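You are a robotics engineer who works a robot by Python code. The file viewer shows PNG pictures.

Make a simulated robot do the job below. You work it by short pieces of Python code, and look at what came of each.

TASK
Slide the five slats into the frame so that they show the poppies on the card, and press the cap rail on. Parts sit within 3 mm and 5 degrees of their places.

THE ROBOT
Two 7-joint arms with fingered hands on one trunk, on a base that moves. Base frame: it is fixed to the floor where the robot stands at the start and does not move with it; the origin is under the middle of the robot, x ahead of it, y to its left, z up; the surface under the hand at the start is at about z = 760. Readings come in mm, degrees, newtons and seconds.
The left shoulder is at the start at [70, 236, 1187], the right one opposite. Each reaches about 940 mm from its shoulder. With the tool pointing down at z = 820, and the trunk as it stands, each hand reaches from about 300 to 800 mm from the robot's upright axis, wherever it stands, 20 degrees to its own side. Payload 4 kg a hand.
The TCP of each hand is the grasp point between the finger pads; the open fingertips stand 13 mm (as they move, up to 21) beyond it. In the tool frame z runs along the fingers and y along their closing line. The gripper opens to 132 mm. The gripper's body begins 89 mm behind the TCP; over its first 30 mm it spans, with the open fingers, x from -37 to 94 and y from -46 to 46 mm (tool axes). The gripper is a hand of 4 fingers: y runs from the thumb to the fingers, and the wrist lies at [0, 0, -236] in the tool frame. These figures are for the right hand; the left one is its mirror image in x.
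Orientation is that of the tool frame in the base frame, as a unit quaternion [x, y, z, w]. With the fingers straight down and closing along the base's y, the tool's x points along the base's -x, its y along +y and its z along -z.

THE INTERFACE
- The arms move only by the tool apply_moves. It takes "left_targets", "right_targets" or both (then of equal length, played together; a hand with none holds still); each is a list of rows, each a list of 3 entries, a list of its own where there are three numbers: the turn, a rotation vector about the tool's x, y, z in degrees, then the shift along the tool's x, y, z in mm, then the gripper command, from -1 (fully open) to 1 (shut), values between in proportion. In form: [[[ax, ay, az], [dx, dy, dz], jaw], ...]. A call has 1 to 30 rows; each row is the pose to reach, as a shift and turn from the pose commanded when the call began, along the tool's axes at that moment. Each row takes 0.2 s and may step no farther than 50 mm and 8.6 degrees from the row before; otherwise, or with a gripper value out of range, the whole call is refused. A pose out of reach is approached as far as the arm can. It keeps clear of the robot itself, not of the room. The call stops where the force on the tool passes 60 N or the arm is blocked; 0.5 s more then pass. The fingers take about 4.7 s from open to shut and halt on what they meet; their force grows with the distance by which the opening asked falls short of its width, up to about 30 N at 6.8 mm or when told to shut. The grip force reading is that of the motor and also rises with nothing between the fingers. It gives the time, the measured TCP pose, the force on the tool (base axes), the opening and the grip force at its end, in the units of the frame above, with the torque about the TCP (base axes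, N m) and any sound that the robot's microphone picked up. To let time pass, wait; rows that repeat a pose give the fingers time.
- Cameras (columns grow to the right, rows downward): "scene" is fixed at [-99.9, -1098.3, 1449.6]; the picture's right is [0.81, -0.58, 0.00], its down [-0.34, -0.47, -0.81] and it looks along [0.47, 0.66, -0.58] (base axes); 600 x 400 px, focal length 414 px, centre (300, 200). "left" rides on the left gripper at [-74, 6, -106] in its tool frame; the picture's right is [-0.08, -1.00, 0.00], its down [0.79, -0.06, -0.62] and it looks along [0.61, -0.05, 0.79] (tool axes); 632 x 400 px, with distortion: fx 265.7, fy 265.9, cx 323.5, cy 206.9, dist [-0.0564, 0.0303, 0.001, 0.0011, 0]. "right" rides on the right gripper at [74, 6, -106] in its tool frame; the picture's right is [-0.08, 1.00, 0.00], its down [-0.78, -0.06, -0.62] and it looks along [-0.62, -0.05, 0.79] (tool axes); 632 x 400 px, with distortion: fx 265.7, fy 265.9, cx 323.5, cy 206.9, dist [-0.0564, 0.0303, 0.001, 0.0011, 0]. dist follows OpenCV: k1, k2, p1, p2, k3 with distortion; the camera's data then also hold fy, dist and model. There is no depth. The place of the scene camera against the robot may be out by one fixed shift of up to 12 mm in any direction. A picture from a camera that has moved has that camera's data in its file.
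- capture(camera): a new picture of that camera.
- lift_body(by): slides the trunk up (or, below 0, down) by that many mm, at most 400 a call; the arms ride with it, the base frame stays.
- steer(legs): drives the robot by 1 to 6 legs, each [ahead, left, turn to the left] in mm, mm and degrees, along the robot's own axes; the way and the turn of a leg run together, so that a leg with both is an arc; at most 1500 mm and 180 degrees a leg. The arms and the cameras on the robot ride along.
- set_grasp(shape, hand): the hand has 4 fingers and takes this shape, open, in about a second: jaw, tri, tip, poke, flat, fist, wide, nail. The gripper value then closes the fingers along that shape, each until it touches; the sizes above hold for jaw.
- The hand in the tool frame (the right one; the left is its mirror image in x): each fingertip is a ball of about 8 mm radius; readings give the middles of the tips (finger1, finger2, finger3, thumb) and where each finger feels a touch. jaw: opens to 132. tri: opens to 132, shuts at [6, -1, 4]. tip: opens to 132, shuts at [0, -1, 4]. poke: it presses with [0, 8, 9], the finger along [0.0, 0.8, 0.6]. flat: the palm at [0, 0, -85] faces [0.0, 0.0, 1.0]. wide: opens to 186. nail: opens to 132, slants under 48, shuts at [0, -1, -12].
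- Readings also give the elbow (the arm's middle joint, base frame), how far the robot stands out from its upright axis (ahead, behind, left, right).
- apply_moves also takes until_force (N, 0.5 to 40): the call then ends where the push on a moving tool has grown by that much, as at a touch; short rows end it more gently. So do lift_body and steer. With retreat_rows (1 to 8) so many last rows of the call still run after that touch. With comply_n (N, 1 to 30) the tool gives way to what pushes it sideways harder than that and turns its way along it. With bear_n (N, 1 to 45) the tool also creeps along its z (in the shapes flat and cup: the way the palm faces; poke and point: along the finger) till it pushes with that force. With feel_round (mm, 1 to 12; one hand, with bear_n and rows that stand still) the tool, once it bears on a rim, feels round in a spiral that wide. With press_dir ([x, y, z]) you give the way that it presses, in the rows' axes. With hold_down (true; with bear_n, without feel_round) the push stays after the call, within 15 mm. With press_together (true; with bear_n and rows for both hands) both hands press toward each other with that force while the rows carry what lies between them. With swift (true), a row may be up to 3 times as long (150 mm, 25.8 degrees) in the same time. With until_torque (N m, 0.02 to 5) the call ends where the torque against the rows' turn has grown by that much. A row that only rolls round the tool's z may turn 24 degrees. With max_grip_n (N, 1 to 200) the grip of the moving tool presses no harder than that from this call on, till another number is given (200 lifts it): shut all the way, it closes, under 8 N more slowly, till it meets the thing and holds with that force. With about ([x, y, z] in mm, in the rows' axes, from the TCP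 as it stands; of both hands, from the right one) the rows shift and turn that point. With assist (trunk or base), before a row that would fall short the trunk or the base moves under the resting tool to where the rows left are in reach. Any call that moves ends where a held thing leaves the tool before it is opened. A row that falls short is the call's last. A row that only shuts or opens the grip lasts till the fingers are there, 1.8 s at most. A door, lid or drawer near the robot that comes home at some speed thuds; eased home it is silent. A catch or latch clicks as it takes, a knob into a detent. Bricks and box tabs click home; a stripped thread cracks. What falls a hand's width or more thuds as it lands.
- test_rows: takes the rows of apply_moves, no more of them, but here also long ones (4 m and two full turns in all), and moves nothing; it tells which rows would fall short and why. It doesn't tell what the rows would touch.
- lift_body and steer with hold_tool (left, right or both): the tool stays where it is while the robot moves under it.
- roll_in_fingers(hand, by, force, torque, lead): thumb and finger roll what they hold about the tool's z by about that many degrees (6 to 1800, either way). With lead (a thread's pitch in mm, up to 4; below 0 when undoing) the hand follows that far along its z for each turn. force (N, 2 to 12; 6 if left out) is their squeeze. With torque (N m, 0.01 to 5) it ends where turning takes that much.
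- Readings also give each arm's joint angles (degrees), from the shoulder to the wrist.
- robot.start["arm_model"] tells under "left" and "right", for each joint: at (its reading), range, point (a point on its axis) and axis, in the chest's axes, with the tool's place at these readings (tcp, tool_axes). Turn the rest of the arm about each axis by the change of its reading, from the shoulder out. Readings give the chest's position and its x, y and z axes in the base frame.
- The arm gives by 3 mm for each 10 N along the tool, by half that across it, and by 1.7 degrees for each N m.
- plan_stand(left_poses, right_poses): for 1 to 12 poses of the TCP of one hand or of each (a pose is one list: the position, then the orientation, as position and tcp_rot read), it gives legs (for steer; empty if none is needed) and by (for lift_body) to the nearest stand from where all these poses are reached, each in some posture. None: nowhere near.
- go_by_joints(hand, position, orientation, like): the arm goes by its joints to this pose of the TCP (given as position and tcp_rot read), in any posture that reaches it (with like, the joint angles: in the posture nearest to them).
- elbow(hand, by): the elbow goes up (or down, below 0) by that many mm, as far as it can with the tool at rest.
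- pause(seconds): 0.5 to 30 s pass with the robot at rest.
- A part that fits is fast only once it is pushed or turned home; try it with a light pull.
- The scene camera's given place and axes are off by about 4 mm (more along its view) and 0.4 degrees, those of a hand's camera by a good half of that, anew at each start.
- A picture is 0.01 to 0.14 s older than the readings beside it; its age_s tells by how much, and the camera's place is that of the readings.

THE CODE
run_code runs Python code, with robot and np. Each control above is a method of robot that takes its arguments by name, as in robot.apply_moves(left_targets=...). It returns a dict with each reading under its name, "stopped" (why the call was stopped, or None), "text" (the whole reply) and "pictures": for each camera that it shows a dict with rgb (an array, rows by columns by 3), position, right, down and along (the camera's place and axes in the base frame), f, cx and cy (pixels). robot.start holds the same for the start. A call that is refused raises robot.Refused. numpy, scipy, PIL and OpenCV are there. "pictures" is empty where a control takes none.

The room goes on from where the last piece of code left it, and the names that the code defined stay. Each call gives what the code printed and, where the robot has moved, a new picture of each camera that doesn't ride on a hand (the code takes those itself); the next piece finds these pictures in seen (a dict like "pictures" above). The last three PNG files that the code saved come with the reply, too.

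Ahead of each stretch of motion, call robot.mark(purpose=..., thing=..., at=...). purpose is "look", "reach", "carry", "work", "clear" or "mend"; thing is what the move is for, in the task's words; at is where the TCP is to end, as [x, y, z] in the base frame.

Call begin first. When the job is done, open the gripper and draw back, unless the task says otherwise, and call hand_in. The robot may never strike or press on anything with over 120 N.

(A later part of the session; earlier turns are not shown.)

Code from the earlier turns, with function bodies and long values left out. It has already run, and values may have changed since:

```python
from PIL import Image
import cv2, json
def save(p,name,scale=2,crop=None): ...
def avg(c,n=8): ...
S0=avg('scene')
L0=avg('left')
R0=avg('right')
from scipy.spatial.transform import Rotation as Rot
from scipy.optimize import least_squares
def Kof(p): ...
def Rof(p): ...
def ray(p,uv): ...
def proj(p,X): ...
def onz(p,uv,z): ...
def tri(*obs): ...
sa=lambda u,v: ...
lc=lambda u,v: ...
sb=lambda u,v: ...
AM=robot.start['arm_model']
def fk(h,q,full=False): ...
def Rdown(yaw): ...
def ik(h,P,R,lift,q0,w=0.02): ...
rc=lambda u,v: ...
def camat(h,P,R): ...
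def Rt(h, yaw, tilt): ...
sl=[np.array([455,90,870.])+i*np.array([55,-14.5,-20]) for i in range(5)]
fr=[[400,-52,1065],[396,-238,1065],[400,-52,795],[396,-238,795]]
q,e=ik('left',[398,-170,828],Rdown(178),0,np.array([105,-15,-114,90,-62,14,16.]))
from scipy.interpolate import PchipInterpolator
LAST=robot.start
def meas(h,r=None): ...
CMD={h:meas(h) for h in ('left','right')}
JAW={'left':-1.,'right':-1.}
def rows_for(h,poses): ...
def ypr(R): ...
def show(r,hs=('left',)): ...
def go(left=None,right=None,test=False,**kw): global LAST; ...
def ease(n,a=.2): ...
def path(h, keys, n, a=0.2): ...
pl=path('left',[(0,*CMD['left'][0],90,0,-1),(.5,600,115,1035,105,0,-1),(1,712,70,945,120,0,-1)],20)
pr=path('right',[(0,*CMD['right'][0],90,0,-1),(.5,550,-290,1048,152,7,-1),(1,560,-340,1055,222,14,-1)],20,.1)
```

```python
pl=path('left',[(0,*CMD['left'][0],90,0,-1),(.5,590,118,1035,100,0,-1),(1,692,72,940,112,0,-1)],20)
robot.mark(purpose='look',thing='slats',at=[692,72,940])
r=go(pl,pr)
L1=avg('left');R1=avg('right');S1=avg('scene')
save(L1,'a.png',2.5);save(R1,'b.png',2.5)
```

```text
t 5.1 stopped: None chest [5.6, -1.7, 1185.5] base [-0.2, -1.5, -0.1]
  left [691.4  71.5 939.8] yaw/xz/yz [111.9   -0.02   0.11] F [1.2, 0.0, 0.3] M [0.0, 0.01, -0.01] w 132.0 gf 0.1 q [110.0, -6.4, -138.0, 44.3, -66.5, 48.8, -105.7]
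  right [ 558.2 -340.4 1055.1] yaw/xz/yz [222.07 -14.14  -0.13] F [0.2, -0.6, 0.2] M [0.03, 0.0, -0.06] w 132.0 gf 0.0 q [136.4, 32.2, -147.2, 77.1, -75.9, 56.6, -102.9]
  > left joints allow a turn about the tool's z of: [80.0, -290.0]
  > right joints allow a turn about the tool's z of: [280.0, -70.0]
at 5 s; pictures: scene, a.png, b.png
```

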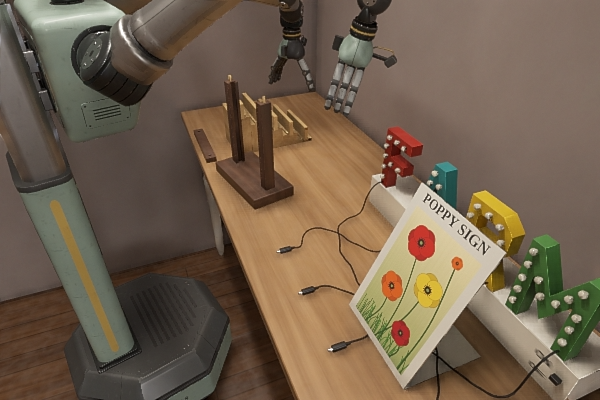

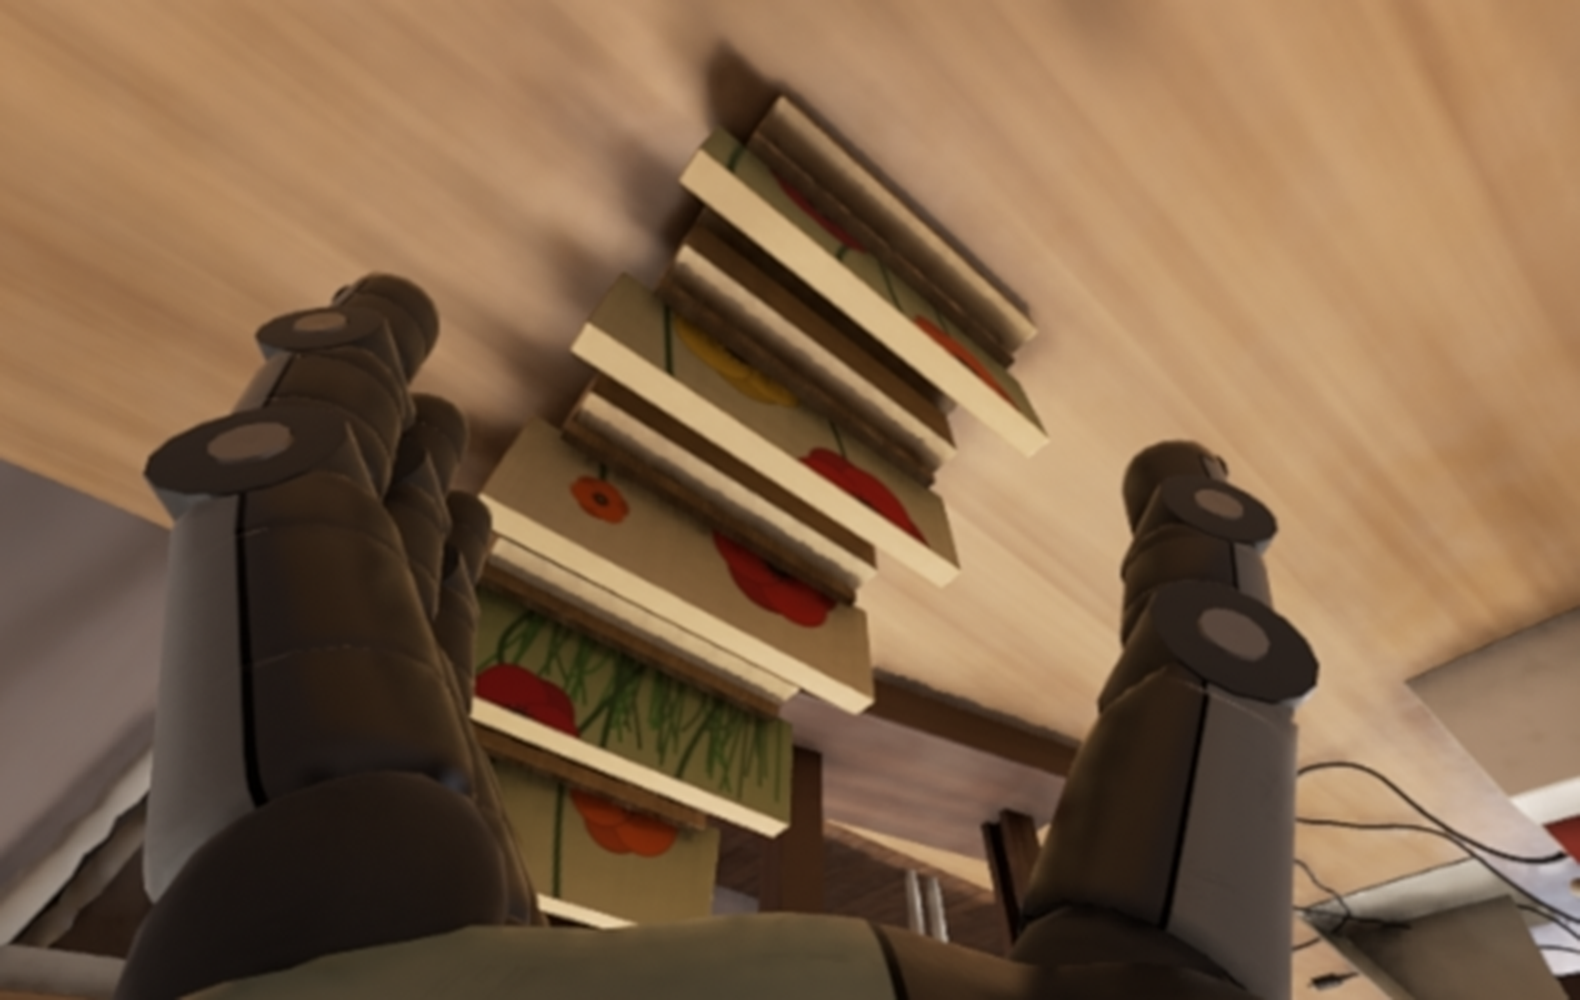

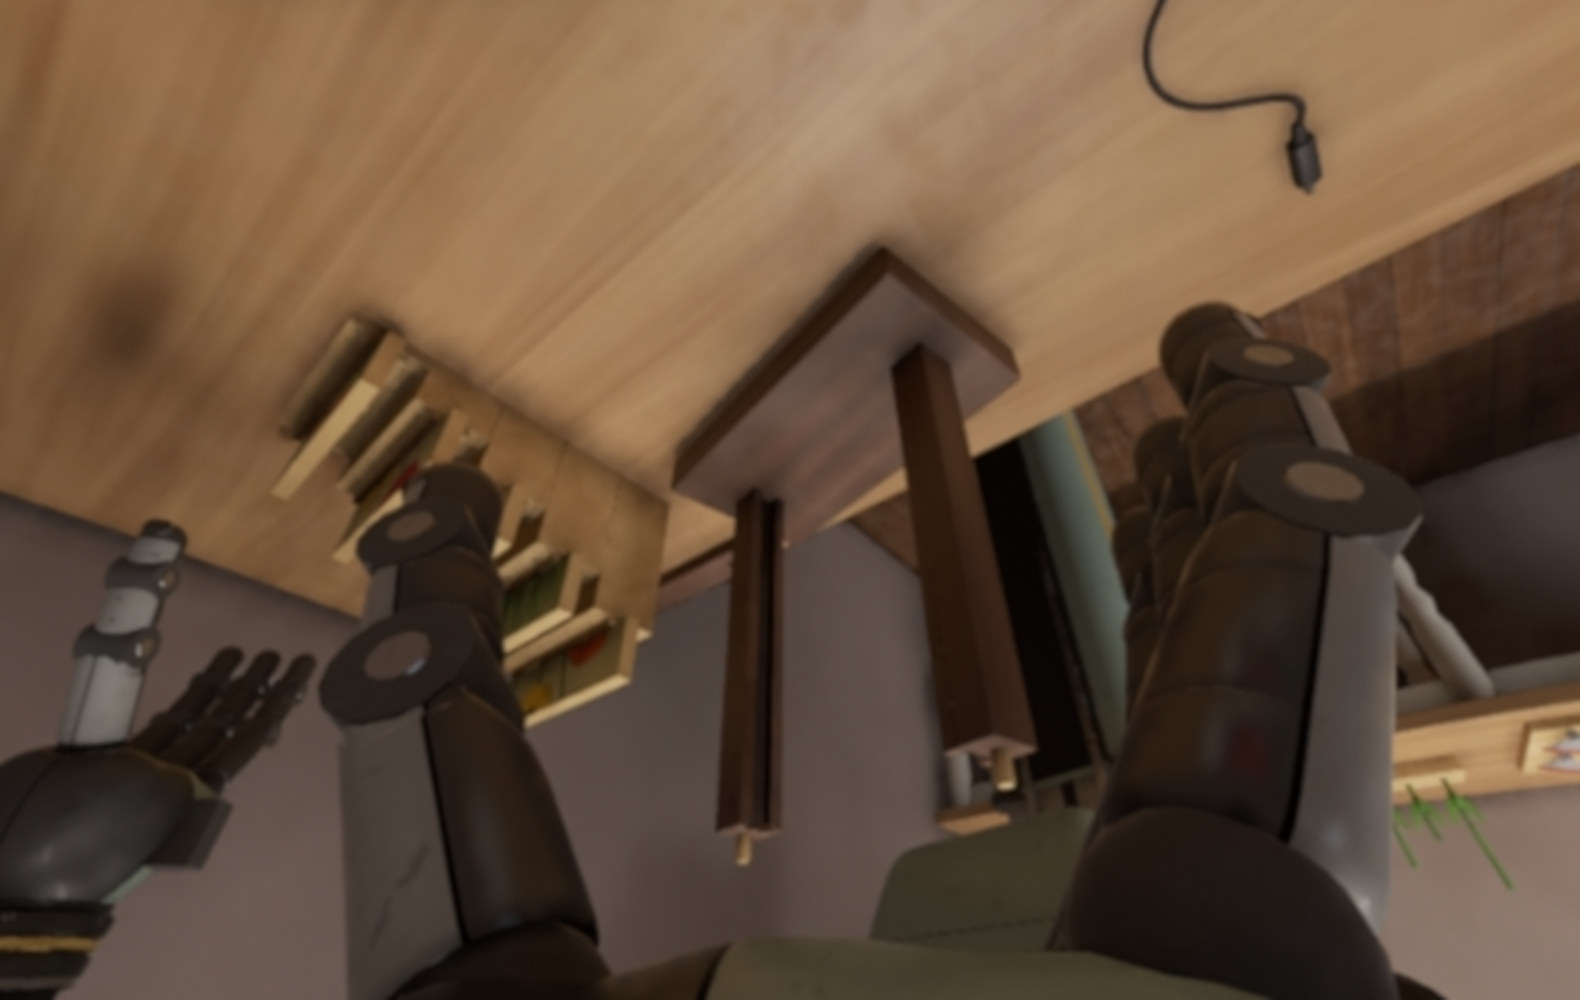

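```python
from PIL import ImageDraw
def zoom(p,box,s,gamma=1.0,lines=None,pts=None,grid=10):
    a=(255*(p['rgb']/255.)**gamma).astype(np.uint8)
    im=Image.fromarray(a).crop(box);im=im.resize((int(im.width*s),int(im.height*s)),Image.BICUBIC);d=ImageDraw.Draw(im)
    f=lambda uv:((uv[0]+.5-box[0])*s,(uv[1]+.5-box[1])*s)
    if grid:
        for u in range(-(-box[0]//grid)*grid,box[2],grid):
            x=f((u,0))[0];d.line([(x,0),(x,8)],fill=(0,255,255));d.text((x+2,8),str(u),fill=(0,255,255))
            for v in range(-(-box[1]//grid)*grid,box[3],grid):
                y=f((0,v))[1];d.ellipse([x-1,y-1,x+1,y+1],fill=(0,255,255))
        for v in range(-(-box[1]//grid)*grid,box[3],grid):
            y=f((0,v))[1];d.line([(0,y),(8,y)],fill=(0,255,255));d.text((10,y-5),str(v),fill=(0,255,255))
    for l in (lines or []): d.line([f(q) for q in l],fill=(0,255,0))
    for q in (pts if pts is not None else []):
        x,y=f(q);d.ellipse([x-1.5,y-1.5,x+1.5,y+1.5],fill=(255,0,255))
    return im
def tile(ims,name):
    W=sum(i.width for i in ims);H=max(i.height for i in ims);o=Image.new('RGB',(W,H));x=0
    for i in ims:o.paste(i,(x,0));x+=i.width
    o.save(name)
tile([zoom(L0,(552,115,632,205),10,.6),zoom(L0,(552,195,632,285),10,.7)],'a.png')
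tile([zoom(R1,(275,300,325,355),15,.6),zoom(R1,(370,275,420,330),15,.6)],'b.png')
zoom(L1,(175,25,435,385),4.5,.8,grid=20).save('c.png')
```

```text
at 5 s; pictures: a.png, b.png, c.png
```

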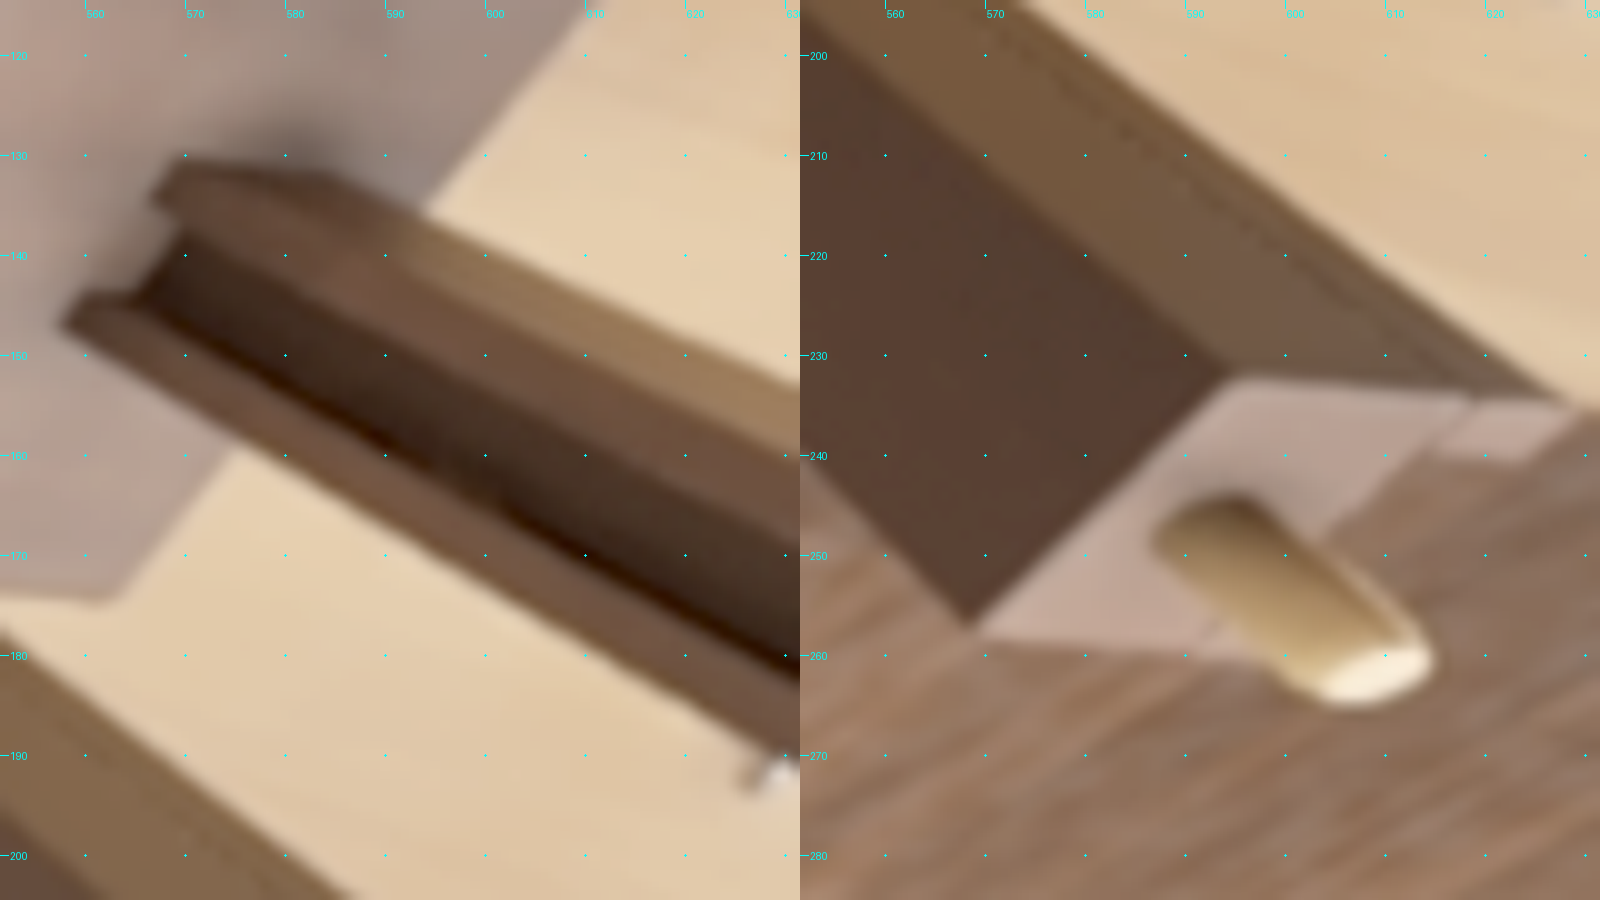

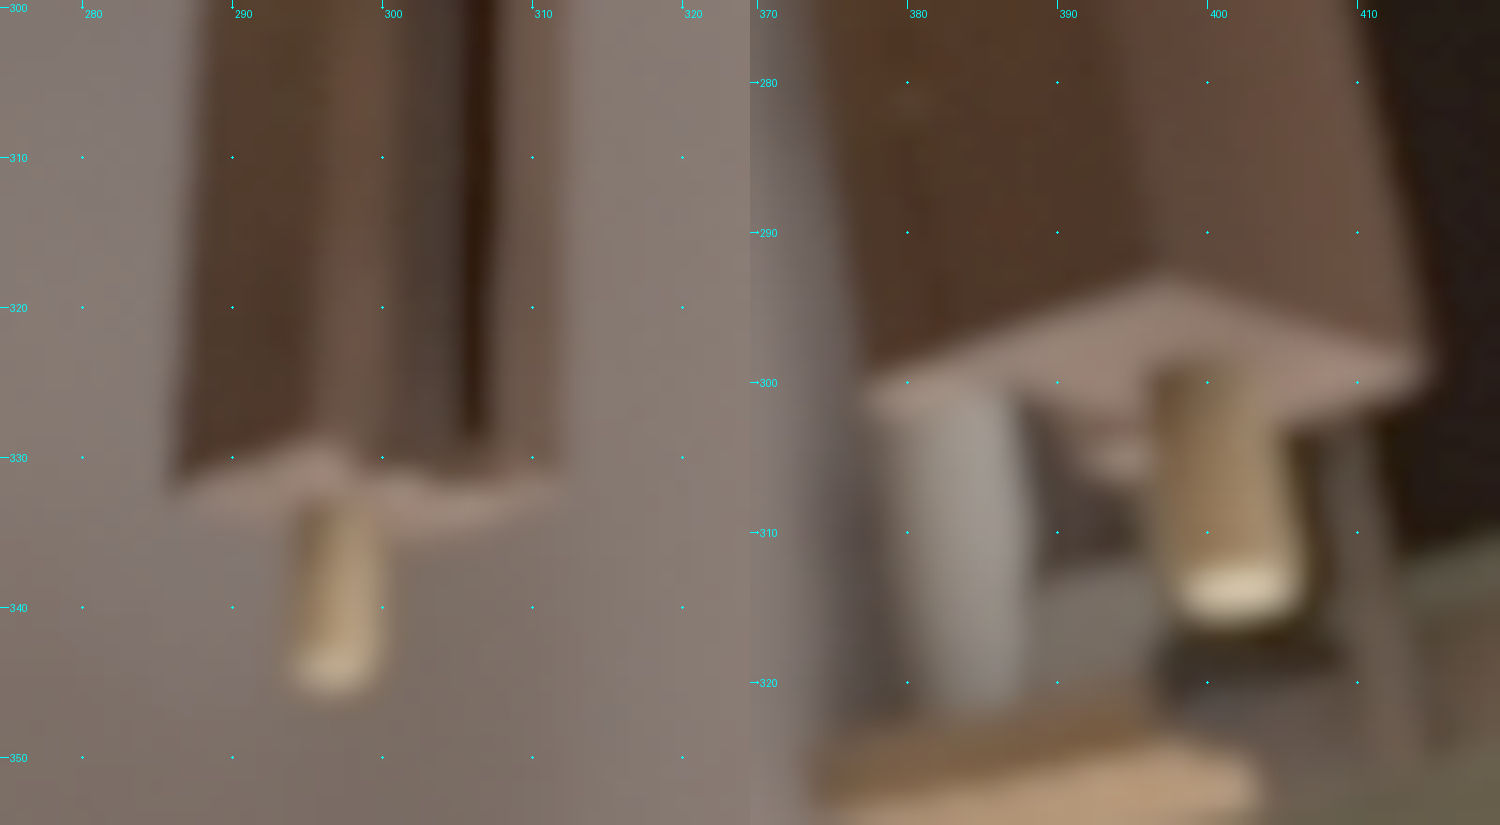

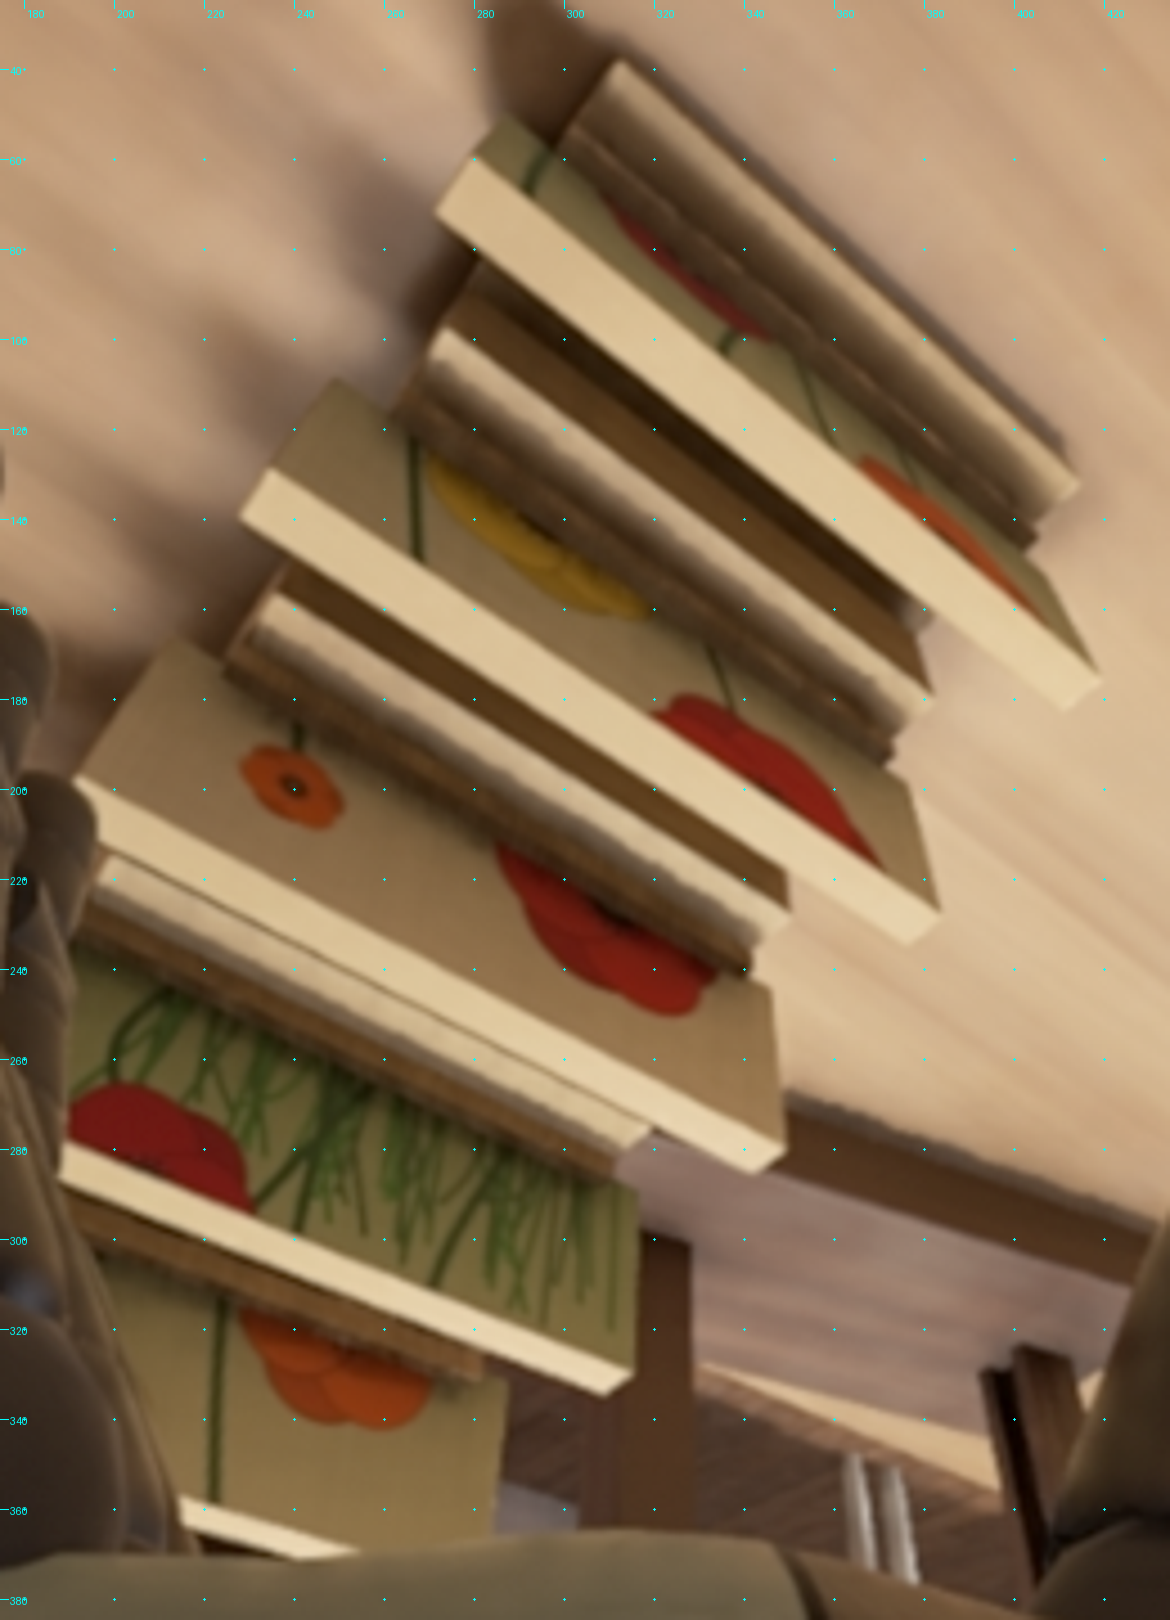

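```python
par=dict(fx=392,fy=-146,fa=-2,fzb=793,fzt=1047,bx=63,by=123,px=14.5,yo=100,yg=86,yi=80,gx=7.5,yd=93,zd=1063,tz=760,SL=168,ST=12,SH=50,
         rx=373,ry=143,ra=-14,rw=14.5,rl=103,rz=778)
for i in range(5):
    par.update({f's{i}x':474+54.5*i,f's{i}y':87-12.5*i,f's{i}a':-12.5,f's{i}z':935-26*i})
for c in 'LRS':
    for k in range(6): par[f'c{c}{k}']=0.
PIC={'L0':L0,'L1':L1,'R0':R0,'R1':R1,'S0':S0}
def addpic(n,p):
    PIC[n]=p
    for k in range(6): par.setdefault(f'p{n}{k}',0.)
for n in list(PIC): addpic(n,PIC[n])
def corr(p,c,m,n=None):
    d=np.array([m[f'c{c}{k}']+(m.get(f'p{n}{k}',0)) for k in range(6)])
    R=Rof(p);U,_,V=np.linalg.svd(R);R=U@V
    q=dict(p);q['position']=np.array(p['position'])+R.T@d[:3];R2=Rot.from_rotvec(np.radians(d[3:])).as_matrix()@R
    q['right'],q['down'],q['along']=R2;return q
def cam(n,m=None): return corr(PIC[n],n[0],m or par,n)
def T2(x,y,a,v):
    c,s=np.cos(np.radians(a)),np.sin(np.radians(a));return np.array([x+c*v[0]-s*v[1],y+s*v[0]+c*v[1],v[2]])
def val(m,s):
    if not isinstance(s,str): return s
    return -m[s[1:]] if s[0]=='-' else m[s]
def pt(m,k):
    if k[0]=='f': return T2(m['fx'],m['fy'],m['fa'],[val(m,s) for s in k[1:]])
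    if k[0]=='r': return T2(m['rx'],m['ry'],m['ra'],[val(m,s) for s in k[1:]])
    s=k[0];return T2(m[s+'x'],m[s+'y'],m[s+'a'],[k[1]*m['ST']/2,k[2]*m['SL']/2,m[s+'z']-k[3]*m['SH']])
l1=lambda u,v:(175+u/4.5-.5,25+v/4.5-.5)
r1=lambda u,v:(u/2.5-.5,v/2.5-.5)
OBS=[('L0',('f','px','yo','fzt'),(594.8,232.2)),('L0',('f','-px','yo','fzt'),(568.5,257.8)),('L0',('f','px','yi','fzt'),(629.5,234.7)),
('L0',('f','gx','yi','fzt'),(623.7,240.7)),('L0',('f','gx','yg','fzt'),(613.5,240.2)),('L0',('f',0,'yd','zd'),(609,262)),
('L0',('f','px','-yi','fzb'),(569,130.2)),('L0',('f','gx','-yi','fzb'),(566.2,134.2)),('L0',('f','-gx','-yi','fzb'),(560,143.5)),('L0',('f','-px','-yi','fzb'),(557,147)),('L0',('f','px','-yo','fzb'),(584,131.7)),
('L0',('f','-px','yo','fzb'),lc(857,543)),('L0',('f','-bx','by','fzb'),lc(765,643)),('L0',('f','-bx','-by','fzb'),(563,174.7)),('L0',('f','bx','-by','fzb'),lc(1532,402)),('L0',('f','-bx','by','tz'),lc(741,610)),
('L0',('r',0,'yd','rz'),lc(133,437)),('L0',('r',0,'-yd','rz'),lc(575,576)),('L0',('r','-rw','rl','rz'),lc(81,461)),('L0',('r','-rw','-rl','rz'),lc(597,620)),('L0',('r','rw','-rl','rz'),lc(632,551)),('L0',('r','rw','rl','rz'),lc(97,381)),
('L0',('s0',1,1,0),lc(322,209)),('L0',('s0',1,-1,0),lc(992,444)),('L0',('s0',-1,-1,0),lc(964,489)),('L0',('s0',-1,1,0),lc(312,263)),('L0',('s1',-1,-1,0),lc(1050,224)),('L0',('s1',1,-1,0),lc(1082,172)),
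('L1',('s4',1,1,0),l1(473,155)),('L1',('s4',-1,1,0),l1(435,212)),('L1',('s4',1,-1,0),l1(1103,679)),('L1',('s4',-1,-1,0),l1(1066,711)),('L1',('s4',1,1,1),l1(507,113)),
('L1',('s3',1,1,0),l1(270,467)),('L1',('s3',-1,1,0),l1(239,517)),('L1',('s3',1,-1,0),l1(942,914)),('L1',('s3',-1,-1,0),l1(911,946)),('L1',('s3',1,1,1),l1(335,376)),('L1',('s3',1,-1,1),l1(909,786)),
('L1',('s2',1,-1,0),l1(787,1151)),('L1',('s2',-1,-1,0),l1(757,1175)),('L1',('s2',1,1,1),l1(173,633)),('L1',('s2',1,-1,1),l1(771,991)),
('L1',('s1',1,-1,0),l1(635,1376)),('L1',('s1',-1,-1,0),l1(608,1396)),('L1',('s1',1,-1,1),l1(639,1192)),('L1',('s0',1,-1,1),l1(508,1383)),
('L1',('f','px','-yi','fzb'),l1(1030,1346)),('L1',('f','-px','-yi','fzb'),l1(979,1374)),('L1',('f','px','yi','fzb'),l1(692,1245)),
('R1',('f',0,'yd','zd'),(296.8,344.4)),('R1',('f',0,'-yd','zd'),(402,314.2)),('R1',('f','px','-yo','fzt'),(397,293)),('R1',('f','-px','-yo','fzt'),(415.5,299.3)),('R1',('f','px','-yi','fzt'),(377,300.5)),('R1',('f','px','yo','fzt'),(285.5,332.7)),('R1',('f','px','yi','fzt'),(295.7,328.7)),('R1',('f','-px','yi','fzt'),(312.3,331.5)),
('R1',('f','bx','by','fzb'),r1(673,487)),('R1',('f','-bx','-by','fzb'),r1(1020,378)),('R1',('f','bx','-by','fzb'),r1(887,271)),('R1',('f','px','-yo','fzb'),r1(921,344)),
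('R0',('s3',-1,1,0),rc(943,883)),('R0',('s3',1,1,0),rc(913,920)),('R0',('s2',-1,-1,0),rc(527,632)),('R0',('s4',1,-1,0),rc(194,953)),('R0',('s1',-1,-1,0),rc(829,365)),('R0',('s1',1,-1,0),rc(780,442)),('R0',('s1',1,-1,1),rc(606,379)),('R0',('s1',-1,-1,1),rc(640,315)),
('S0',('f',0,'yd','zd'),sa(383,106)),('S0',('f',0,'-yd','zd'),sa(622,255)),('S0',('r',0,'yd','rz'),sa(168,499)),('S0',('r',0,'-yd','rz'),sa(243,667)),
('S0',('f','-bx','by','fzb'),sa(290,718)),('S0',('f','-bx','-by','fzb'),sa(555,985)),('S0',('f','bx','-by','fzb'),sa(830,885)),('S0',('f','-bx','-by','tz'),sa(562,1044)),('S0',('f','bx','-by','tz'),sa(831,941)),
('S0',('s3',-1,1,0),sa(688,315)),('S0',('s3',1,1,0),sa(709,311)),('S0',('s4',-1,1,0),sa(784,352)),('S0',('s4',1,-1,0),sa(931,470)),('S0',('s3',1,-1,0),sa(826,432)),('S0',('s1',-1,1,0),sa(471,233)),('S0',('s1',1,1,0),sa(493,230)),
('S0',('r','-rw','-rl','tz'),sa(223,720)),('S0',('r','rw','-rl','tz'),sa(291,707)),('S0',('r','-rw','rl','rz'),sa(133,493)),('S0',('r','rw','rl','rz'),sa(192,482)),
]
EOBS={}
def prior(k):
    if k[0]=='c' and len(k)==3:
        i=int(k[2]);return {'L':(2,.2),'R':(2,.2),'S':(8,.4)}[k[1]][i//3]
    if k[0]=='p' and k[1] in 'LRS': return (.25,.04)[int(k[-1])//3]
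    return None
def solve(free=None,wp=1/.5,we=1/.6):
    keys=free or list(par);x0=np.array([par[k] for k in keys],float)
    def f(x):
        m=dict(par);m.update(zip(keys,x));C={n:cam(n,m) for n in PIC};res=[]
        for n in PIC:
            o=[b for b in OBS if b[0]==n]
            if o: res.append(wp*(proj(C[n],[pt(m,b[1]) for b in o])-np.array([b[2] for b in o])).ravel())
            if EOBS.get(n):
                X=np.vstack([pt(m,a)[None]*(1-t[:,None])+pt(m,b)[None]*t[:,None] for a,b,t,uv,nr in EOBS[n]])
                uv=np.vstack([e[3] for e in EOBS[n]]);nr=np.vstack([e[4] for e in EOBS[n]])
                res.append(we*((proj(C[n],X)-uv)*nr).sum(1))
        res.append([m[k]/prior(k) if prior(k) else (m[k]-par[k])/100 for k in keys])
        return np.concatenate(res)
    s=least_squares(f,x0,loss='soft_l1',f_scale=1.,max_nfev=40)
    par.update(zip(keys,map(float,s.x)));sd=np.sqrt(np.diag(np.linalg.inv(s.jac.T@s.jac)))
    print('rms',np.sqrt(np.mean(s.fun**2)),len(s.fun))
    return dict(zip(keys,sd))
def pp(sd): print('  '.join(f'{k}={par[k]:.2f}±{sd[k]:.2f}' for k in sd if not(k[0]=='p' and k[1] in 'LRS')))
sd=solve();pp(sd)
for n,k,uv in OBS:
    e=proj(cam(n),pt(par,k))[0]-uv
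    if np.linalg.norm(e)>.8: print(n,k,e)
```

```text
rms 0.7373755754446517 272
fx=391.34±0.94  fy=-155.91±0.69  fa=-1.32±0.16  fzb=794.76±2.23  fzt=1046.68±1.98  bx=62.60±0.41  by=121.77±0.54  px=14.61±0.22  yo=102.91±0.51  yg=83.33±0.67  yi=76.22±0.41  gx=8.48±0.39  yd=94.05±0.48  zd=1062.31±2.00  tz=762.55±2.51  SL=165.10±0.48  ST=11.03±0.21  SH=49.00±0.48  rx=369.31±1.10  ry=140.00±1.01  ra=-13.32±0.22  rw=16.07±0.43  rl=111.62±0.62  rz=776.60±2.53  s0x=472.69±0.76  s0y=84.16±1.00  s0a=-12.23±0.20  s0z=939.80±2.18  s1x=526.39±1.07  s1y=72.87±0.86  s1a=-12.11±0.53  s1z=910.31±2.04  s2x=580.78±0.90  s2y=61.16±0.84  s2a=-12.54±0.31  s2z=879.69±2.08  s3x=634.31±0.85  s3y=49.88±0.81  s3a=-12.16±0.20  s3z=849.41±2.13  s4x=688.38±0.85  s4y=37.96±0.81  s4a=-12.16±0.19  s4z=819.28±2.17  cL0=2.98±1.23  cL1=2.09±1.41  cL2=0.74±1.68  cL3=-0.06±0.12  cL4=-0.09±0.14  cL5=0.22±0.09  cR0=-0.80±1.05  cR1=-2.38±1.62  cR2=-1.79±1.58  cR3=0.16±0.15  cR4=0.14±0.12  cR5=0.03±0.11  cS0=-3.88±3.50  cS1=0.19±3.94  cS2=11.86±4.96  cS3=0.17±0.16  cS4=0.11±0.16  cS5=-0.19±0.18
L0 ('f', 'gx', 'yi', 'fzt') [-1.22  0.09]
L0 ('f', '-gx', '-yi', 'fzb') [-0.94  0.08]
L0 ('f', 'px', '-yo', 'fzb') [ 0.88 -0.14]
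L0 ('f', '-px', 'yo', 'fzb') [-1.17 -0.02]
L1 ('f', 'px', '-yi', 'fzb') [-1.65 -1.  ]
R1 ('f', 'bx', 'by', 'fzb') [0.14 0.84]
R1 ('f', 'bx', '-by', 'fzb') [-0.13  1.08]
R1 ('f', 'px', '-yo', 'fzb') [-0.12 -2.67]
R0 ('s1', 1, -1, 1) [-0.73 -0.43]
S0 ('f', 'bx', '-by', 'fzb') [-0.24 -0.9 ]
at 5 s; pictures: none, as the robot has not moved
```

```python
from scipy.ndimage import map_coordinates, gaussian_filter1d
import itertools
def boxes():
    B={}
    neg=lambda s:s[1:] if s[0]=='-' else '-'+s
    B['base']=('f',('-bx','bx'),('-by','by'),('tz','fzb'))
    for sg,nm in ((lambda s:s,'P'),(neg,'N')):
        B['post'+nm]=('f',('-px','px'),(sg('yg'),sg('yo')),('fzb','fzt'))
        B['fl1'+nm]=('f',('gx','px'),(sg('yi'),sg('yg')),('fzb','fzt'))
        B['fl2'+nm]=('f',('-px','-gx'),(sg('yi'),sg('yg')),('fzb','fzt'))
    B['rail']=('r',('-rw','rw'),('-rl','rl'),('tz','rz'))
    for i in range(5):B[f's{i}']=(f's{i}',(-1,1),(-1,1),(1,0))
    return B
BX=boxes()
def edges_of(nm):
    b=BX[nm];E=[]
    for ax in range(3):
        o=[i for i in range(3) if i!=ax]
        for i,j in itertools.product((0,1),(0,1)):
            a=[0]*3;c=[0]*3;a[o[0]]=c[o[0]]=i;a[o[1]]=c[o[1]]=j;c[ax]=1
            if ax!=2 and a[2]==0: continue
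            A=(b[0],)+tuple(b[1+k][a[k]] for k in range(3));C=(b[0],)+tuple(b[1+k][c[k]] for k in range(3))
            if nm[:2] in('fl','po') and 'yg' in A[2] and 'yg' in C[2]:
                if nm[:2]=='po' and ax==0: E.append((('f','-gx',A[2],'fzt'),('f','gx',A[2],'fzt')))
                continue
            E.append((A,C))
    return E
def hidden(o,X,names):
    hid=np.zeros(len(X),bool)
    for nm in names:
        b=BX[nm];c0=pt(par,(b[0],b[1][0],b[2][0],b[3][0]))
        A=np.array([pt(par,(b[0],b[1][1],b[2][0],b[3][0]))-c0,pt(par,(b[0],b[1][0],b[2][1],b[3][0]))-c0,pt(par,(b[0],b[1][0],b[2][0],b[3][1]))-c0])
        Ln=np.linalg.norm(A,axis=1);A=A/Ln[:,None];oo=A@(o-c0);d=(X-o)@A.T
        with np.errstate(divide='ignore'):
            t1=(.05-oo)/d;t2=(Ln-.05-oo)/d
        tn=np.minimum(t1,t2).max(1);tf=np.maximum(t1,t2).min(1);hid|=(tn<tf)&(tn<1)&(tf>0)
    return hid
mL=np.zeros((400,632),np.uint8)
for poly in ([(140,103),(178,110),(178,152),(192,160),(200,200),(196,260),(220,364),(400,362),(436,275),(444,180),(470,170),(515,198),(532,270),(524,400),(40,400),(54,180),(98,128)],):
    cv2.fillPoly(mL,[np.int32(poly)],1)
mR=np.zeros_like(mL);mR[:,15:]=mL[:,::-1][:,:-15];mR=cv2.dilate(mR,np.ones((21,21),np.uint8))
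MASK={'L0':mL,'L1':mL,'R0':mR,'R1':mR}
PRES={n:list(BX) for n in PIC}
def find_edge(img,uv,nr,tg,rng=2.0,thr=5):
    s=np.arange(-rng-2,rng+2.01,.125);out=[];ok=[]
    for u,n,t in zip(uv,nr,tg):
        pr=0
        for k in (-1,0,1):
            q=u[None]+s[:,None]*n+k*t;pr=pr+np.stack([map_coordinates(img[c],[q[:,1],q[:,0]],order=3,prefilter=False,mode='nearest') for c in range(3)],1)/3
        g=np.linalg.norm(gaussian_filter1d(pr,3,axis=0,order=1),axis=1)*8
        w=np.abs(s)<=rng;i=np.argmax(np.where(w,g,0));ok.append(g[i]>thr and abs(s[i])<rng-.1);out.append(u+s[i]*n)
    return np.array(out),np.array(ok)
from scipy.ndimage import spline_filter
def spl(p): return [spline_filter(p['rgb'][:,:,c].astype(float)) for c in range(3)]
def collect(n,rng=2.0,use=None):
    C=cam(n);img=spl(C);Hh,Ww=C['rgb'].shape[:2];cand=[];dense=[]
    for nm in PRES[n]:
        for a,b in edges_of(nm):
            A,B=pt(par,a),pt(par,b)
            t=np.linspace(0,1,400);X=A+(B-A)*t[:,None];dep=(X-C['position'])@C['along'];uv=proj(C,X)
            v=(dep>20)&(uv[:,0]>4)&(uv[:,0]<Ww-5)&(uv[:,1]>4)&(uv[:,1]<Hh-5)&~hidden(C['position'],X,PRES[n])
            if n in MASK: v[v]=MASK[n][uv[v,1].astype(int),uv[v,0].astype(int)]==0
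            if v.sum()<3: continue
            dense.append(uv[v]);tg=np.gradient(uv,axis=0);tg/=np.linalg.norm(tg,axis=1)[:,None]
            al=np.r_[0,np.cumsum(np.linalg.norm(np.diff(uv,axis=0),axis=1)*v[1:]*v[:-1])];step=max(2.5,al[-1]/12)
            idx=np.searchsorted(al,np.arange(step/2,al[-1],step));idx=idx[v[idx]]
            cand.append((nm,a,b,t[idx],uv[idx],tg[idx]))
    out=[]
    for i,(nm,a,b,t,uv,tg) in enumerate(cand):
        if len(t)==0 or (use and nm not in use): continue
        oth=np.vstack([d for j,d in enumerate(dense) if j!=i]);far=np.linalg.norm(uv[:,None]-oth[None],axis=2).min(1)>(2.5 if n[0]!='R' else 3.2)
        nr=np.stack([-tg[:,1],tg[:,0]],1);e,ok=find_edge(img,uv,nr,tg,rng,8);ok&=far
        if ok.any(): out.append((a,b,t[ok],e[ok],nr[ok]))
    EOBS[n]=out;return dense
for it in range(2):
    D={n:collect(n,2.0 if it==0 else 1.5,use=[k for k in BX if k[0]!='s'] if n=='S0' else None) for n in PIC}
    sd=solve(wp=1/1.0)
pp(sd)
def ov(n,box,s,g=.7):
    d=collect(n,1.5);return zoom(PIC[n],box,s,g,lines=[x[[0,-1]] if len(x)<10 else x for x in d],pts=np.vstack([e[3] for e in EOBS[n]]),grid=0)
ov('L0',(240,0,632,280),4).save('a.png')
tile([ov('L0',(552,115,632,205),10),ov('L0',(552,195,632,285),10)],'b.png')
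ov('R1',(250,90,430,355),5).save('c.png')
```

```text
rms 0.6121855065093429 1149
rms 0.557501527210934 1224
fx=388.99±0.53  fy=-155.31±0.43  fa=-1.35±0.10  fzb=792.31±2.30  fzt=1045.89±2.22  bx=63.36±0.18  by=123.63±0.25  px=14.81±0.09  yo=102.95±0.23  yg=83.47±0.50  yi=76.62±0.19  gx=6.56±0.12  yd=94.44±0.64  zd=1061.62±2.27  tz=761.67±3.11  SL=165.19±0.35  ST=11.96±0.08  SH=48.69±0.60  rx=367.29±0.75  ry=142.49±0.78  ra=-13.43±0.18  rw=17.19±0.19  rl=113.62±0.40  rz=773.63±2.47  s0x=471.78±0.58  s0y=85.93±0.60  s0a=-12.36±0.15  s0z=939.81±2.23  s1x=525.48±0.55  s1y=74.08±0.57  s1a=-12.19±0.15  s1z=909.99±2.22  s2x=579.08±0.58  s2y=62.51±0.54  s2a=-12.32±0.16  s2z=879.54±2.23  s3x=632.86±0.62  s3y=50.97±0.54  s3a=-12.16±0.15  s3z=849.43±2.29  s4x=686.89±0.57  s4y=38.96±0.53  s4a=-12.19±0.13  s4z=819.60±2.29  cL0=1.27±0.73  cL1=3.03±1.37  cL2=1.11±1.85  cL3=-0.14±0.07  cL4=-0.08±0.11  cL5=0.13±0.08  cR0=-0.46±0.57  cR1=-2.47±1.63  cR2=-2.39±1.63  cR3=0.09±0.09  cR4=-0.00±0.08  cR5=0.10±0.07  cS0=-7.12±2.80  cS1=1.86±3.41  cS2=9.92±3.91  cS3=0.15±0.15  cS4=-0.00±0.13  cS5=-0.00±0.13
at 5 s; pictures: a.png, b.png, c.png
```

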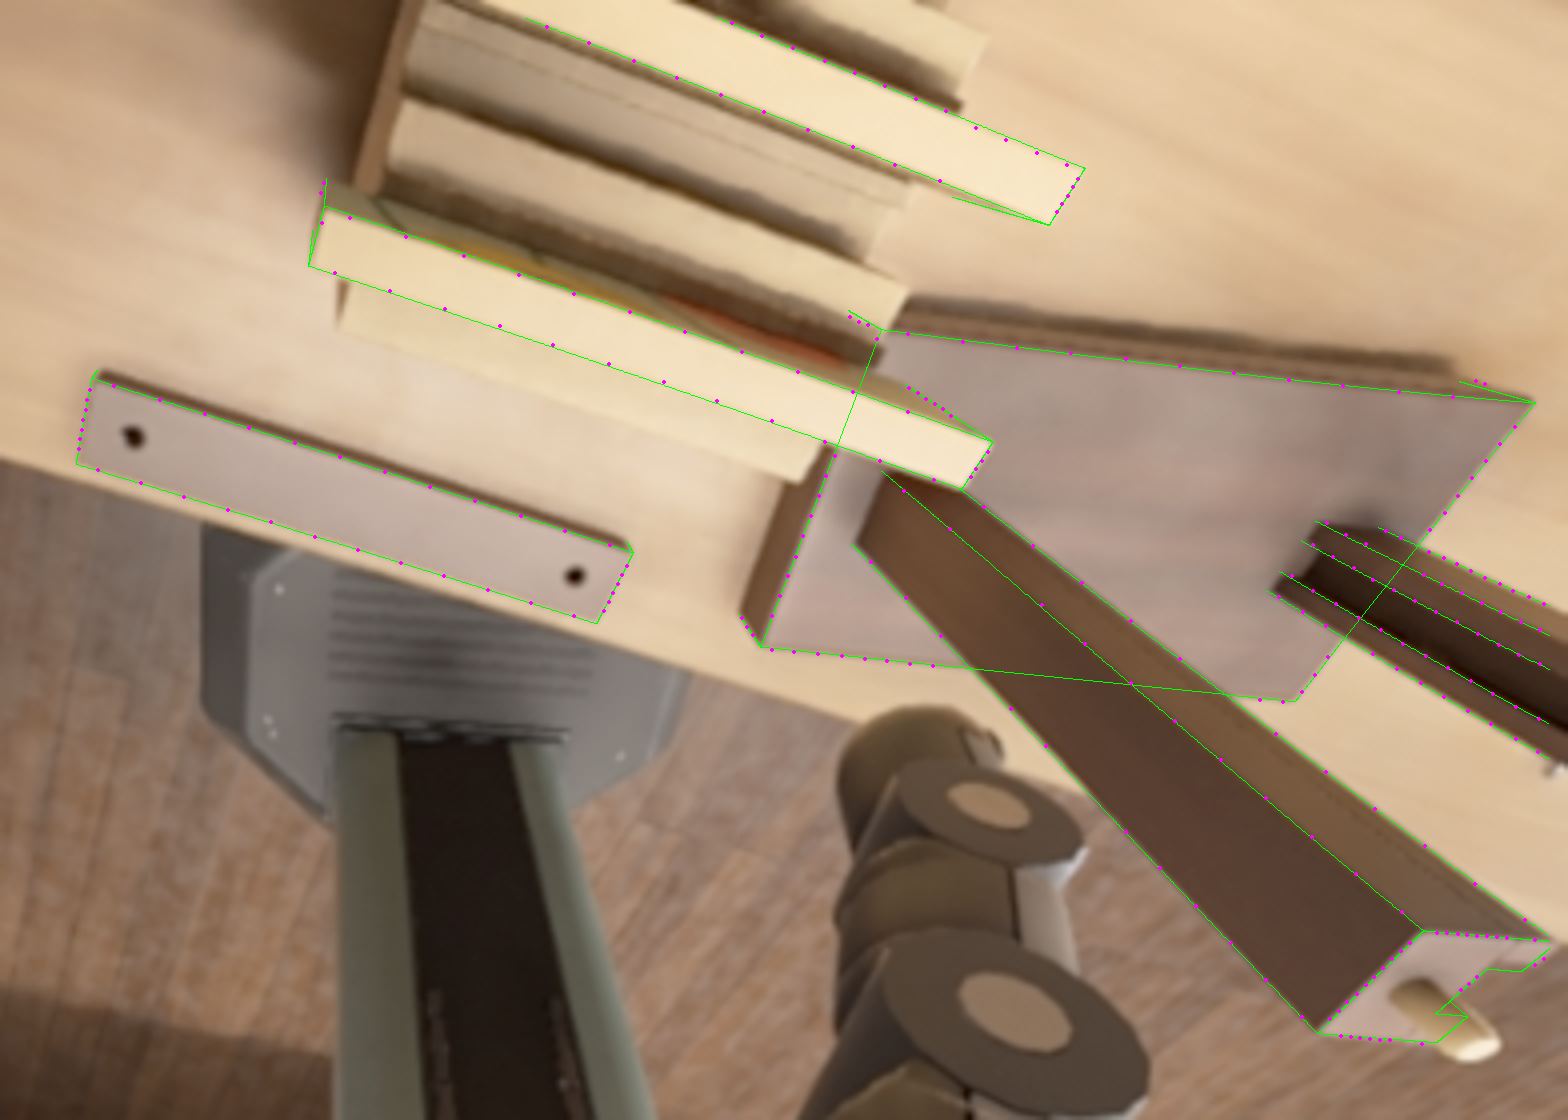

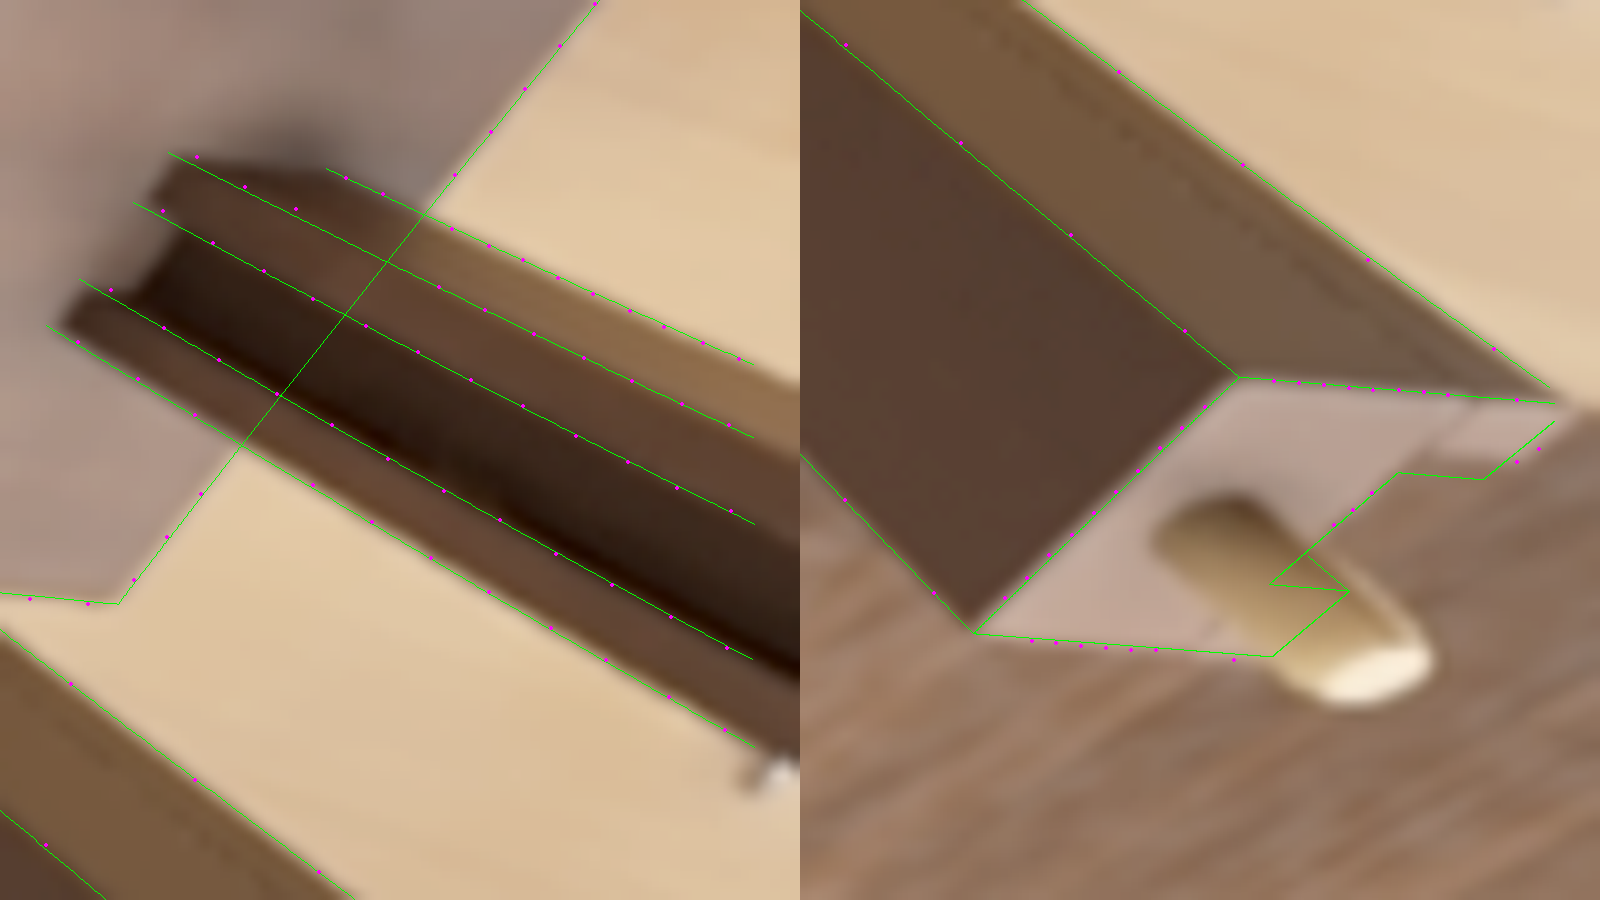

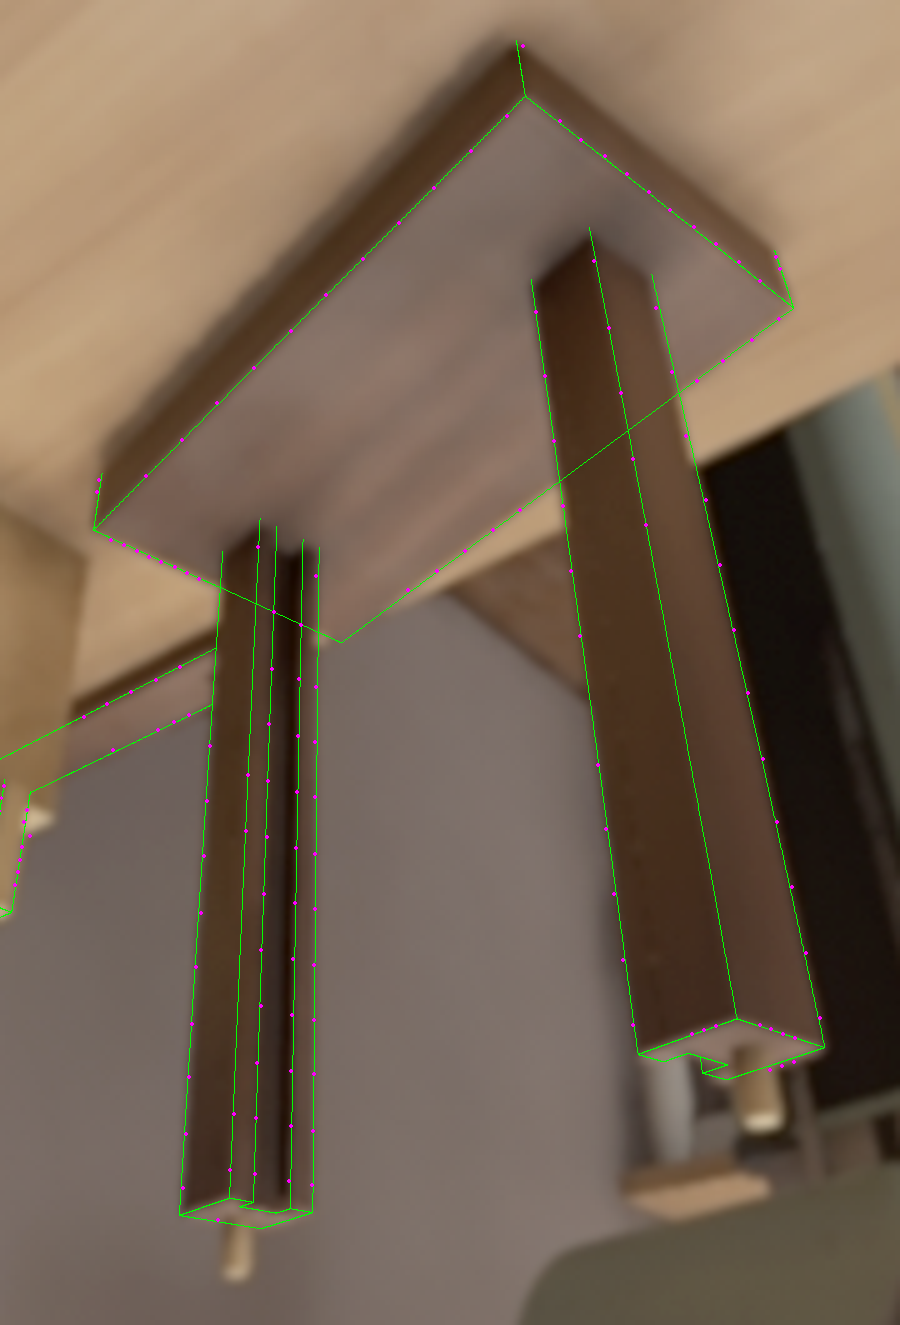

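```python
PIC_S1=corr(S1,'S',par)
def ring(P,R,z,r,x0=0): 
    a=np.linspace(0,2*np.pi,40);return P+(R@np.stack([x0+r*np.cos(a),r*np.sin(a),z+0*a])).T
ls=[];ps=[]
for h,s in (('left',-1),('right',1)):
    P,R=meas(h);ls+=[proj(PIC_S1,ring(P,R,-236,45)),proj(PIC_S1,ring(P,R,-106,20,74*s))];ps.append(proj(PIC_S1,P+R@[74*s,6,-106])[0])
zoom(S1,(255,0,415,120),9,.6,lines=ls,pts=ps).save('a.png')
print(ik('left',[526+5.7,74+26.4,892],Rdown(347.8),0,np.array([110,10,-125,95,-66,25,150.])))
C=cam('R1');P,R=meas('left')
zoom(R1,(0,190,150,400),6,.6,lines=[proj(C,ring(P,R,-181,35))],pts=proj(C,P+np.array(LAST['left_fingertips'])@R.T)).save('b.png')
```

```text
(array([ 114.32,   18.99, -122.26,   98.61,  -63.11,   19.22,  155.44]), np.float64(0.0022041746962730493))
at 5 s; pictures: a.png, b.png
```

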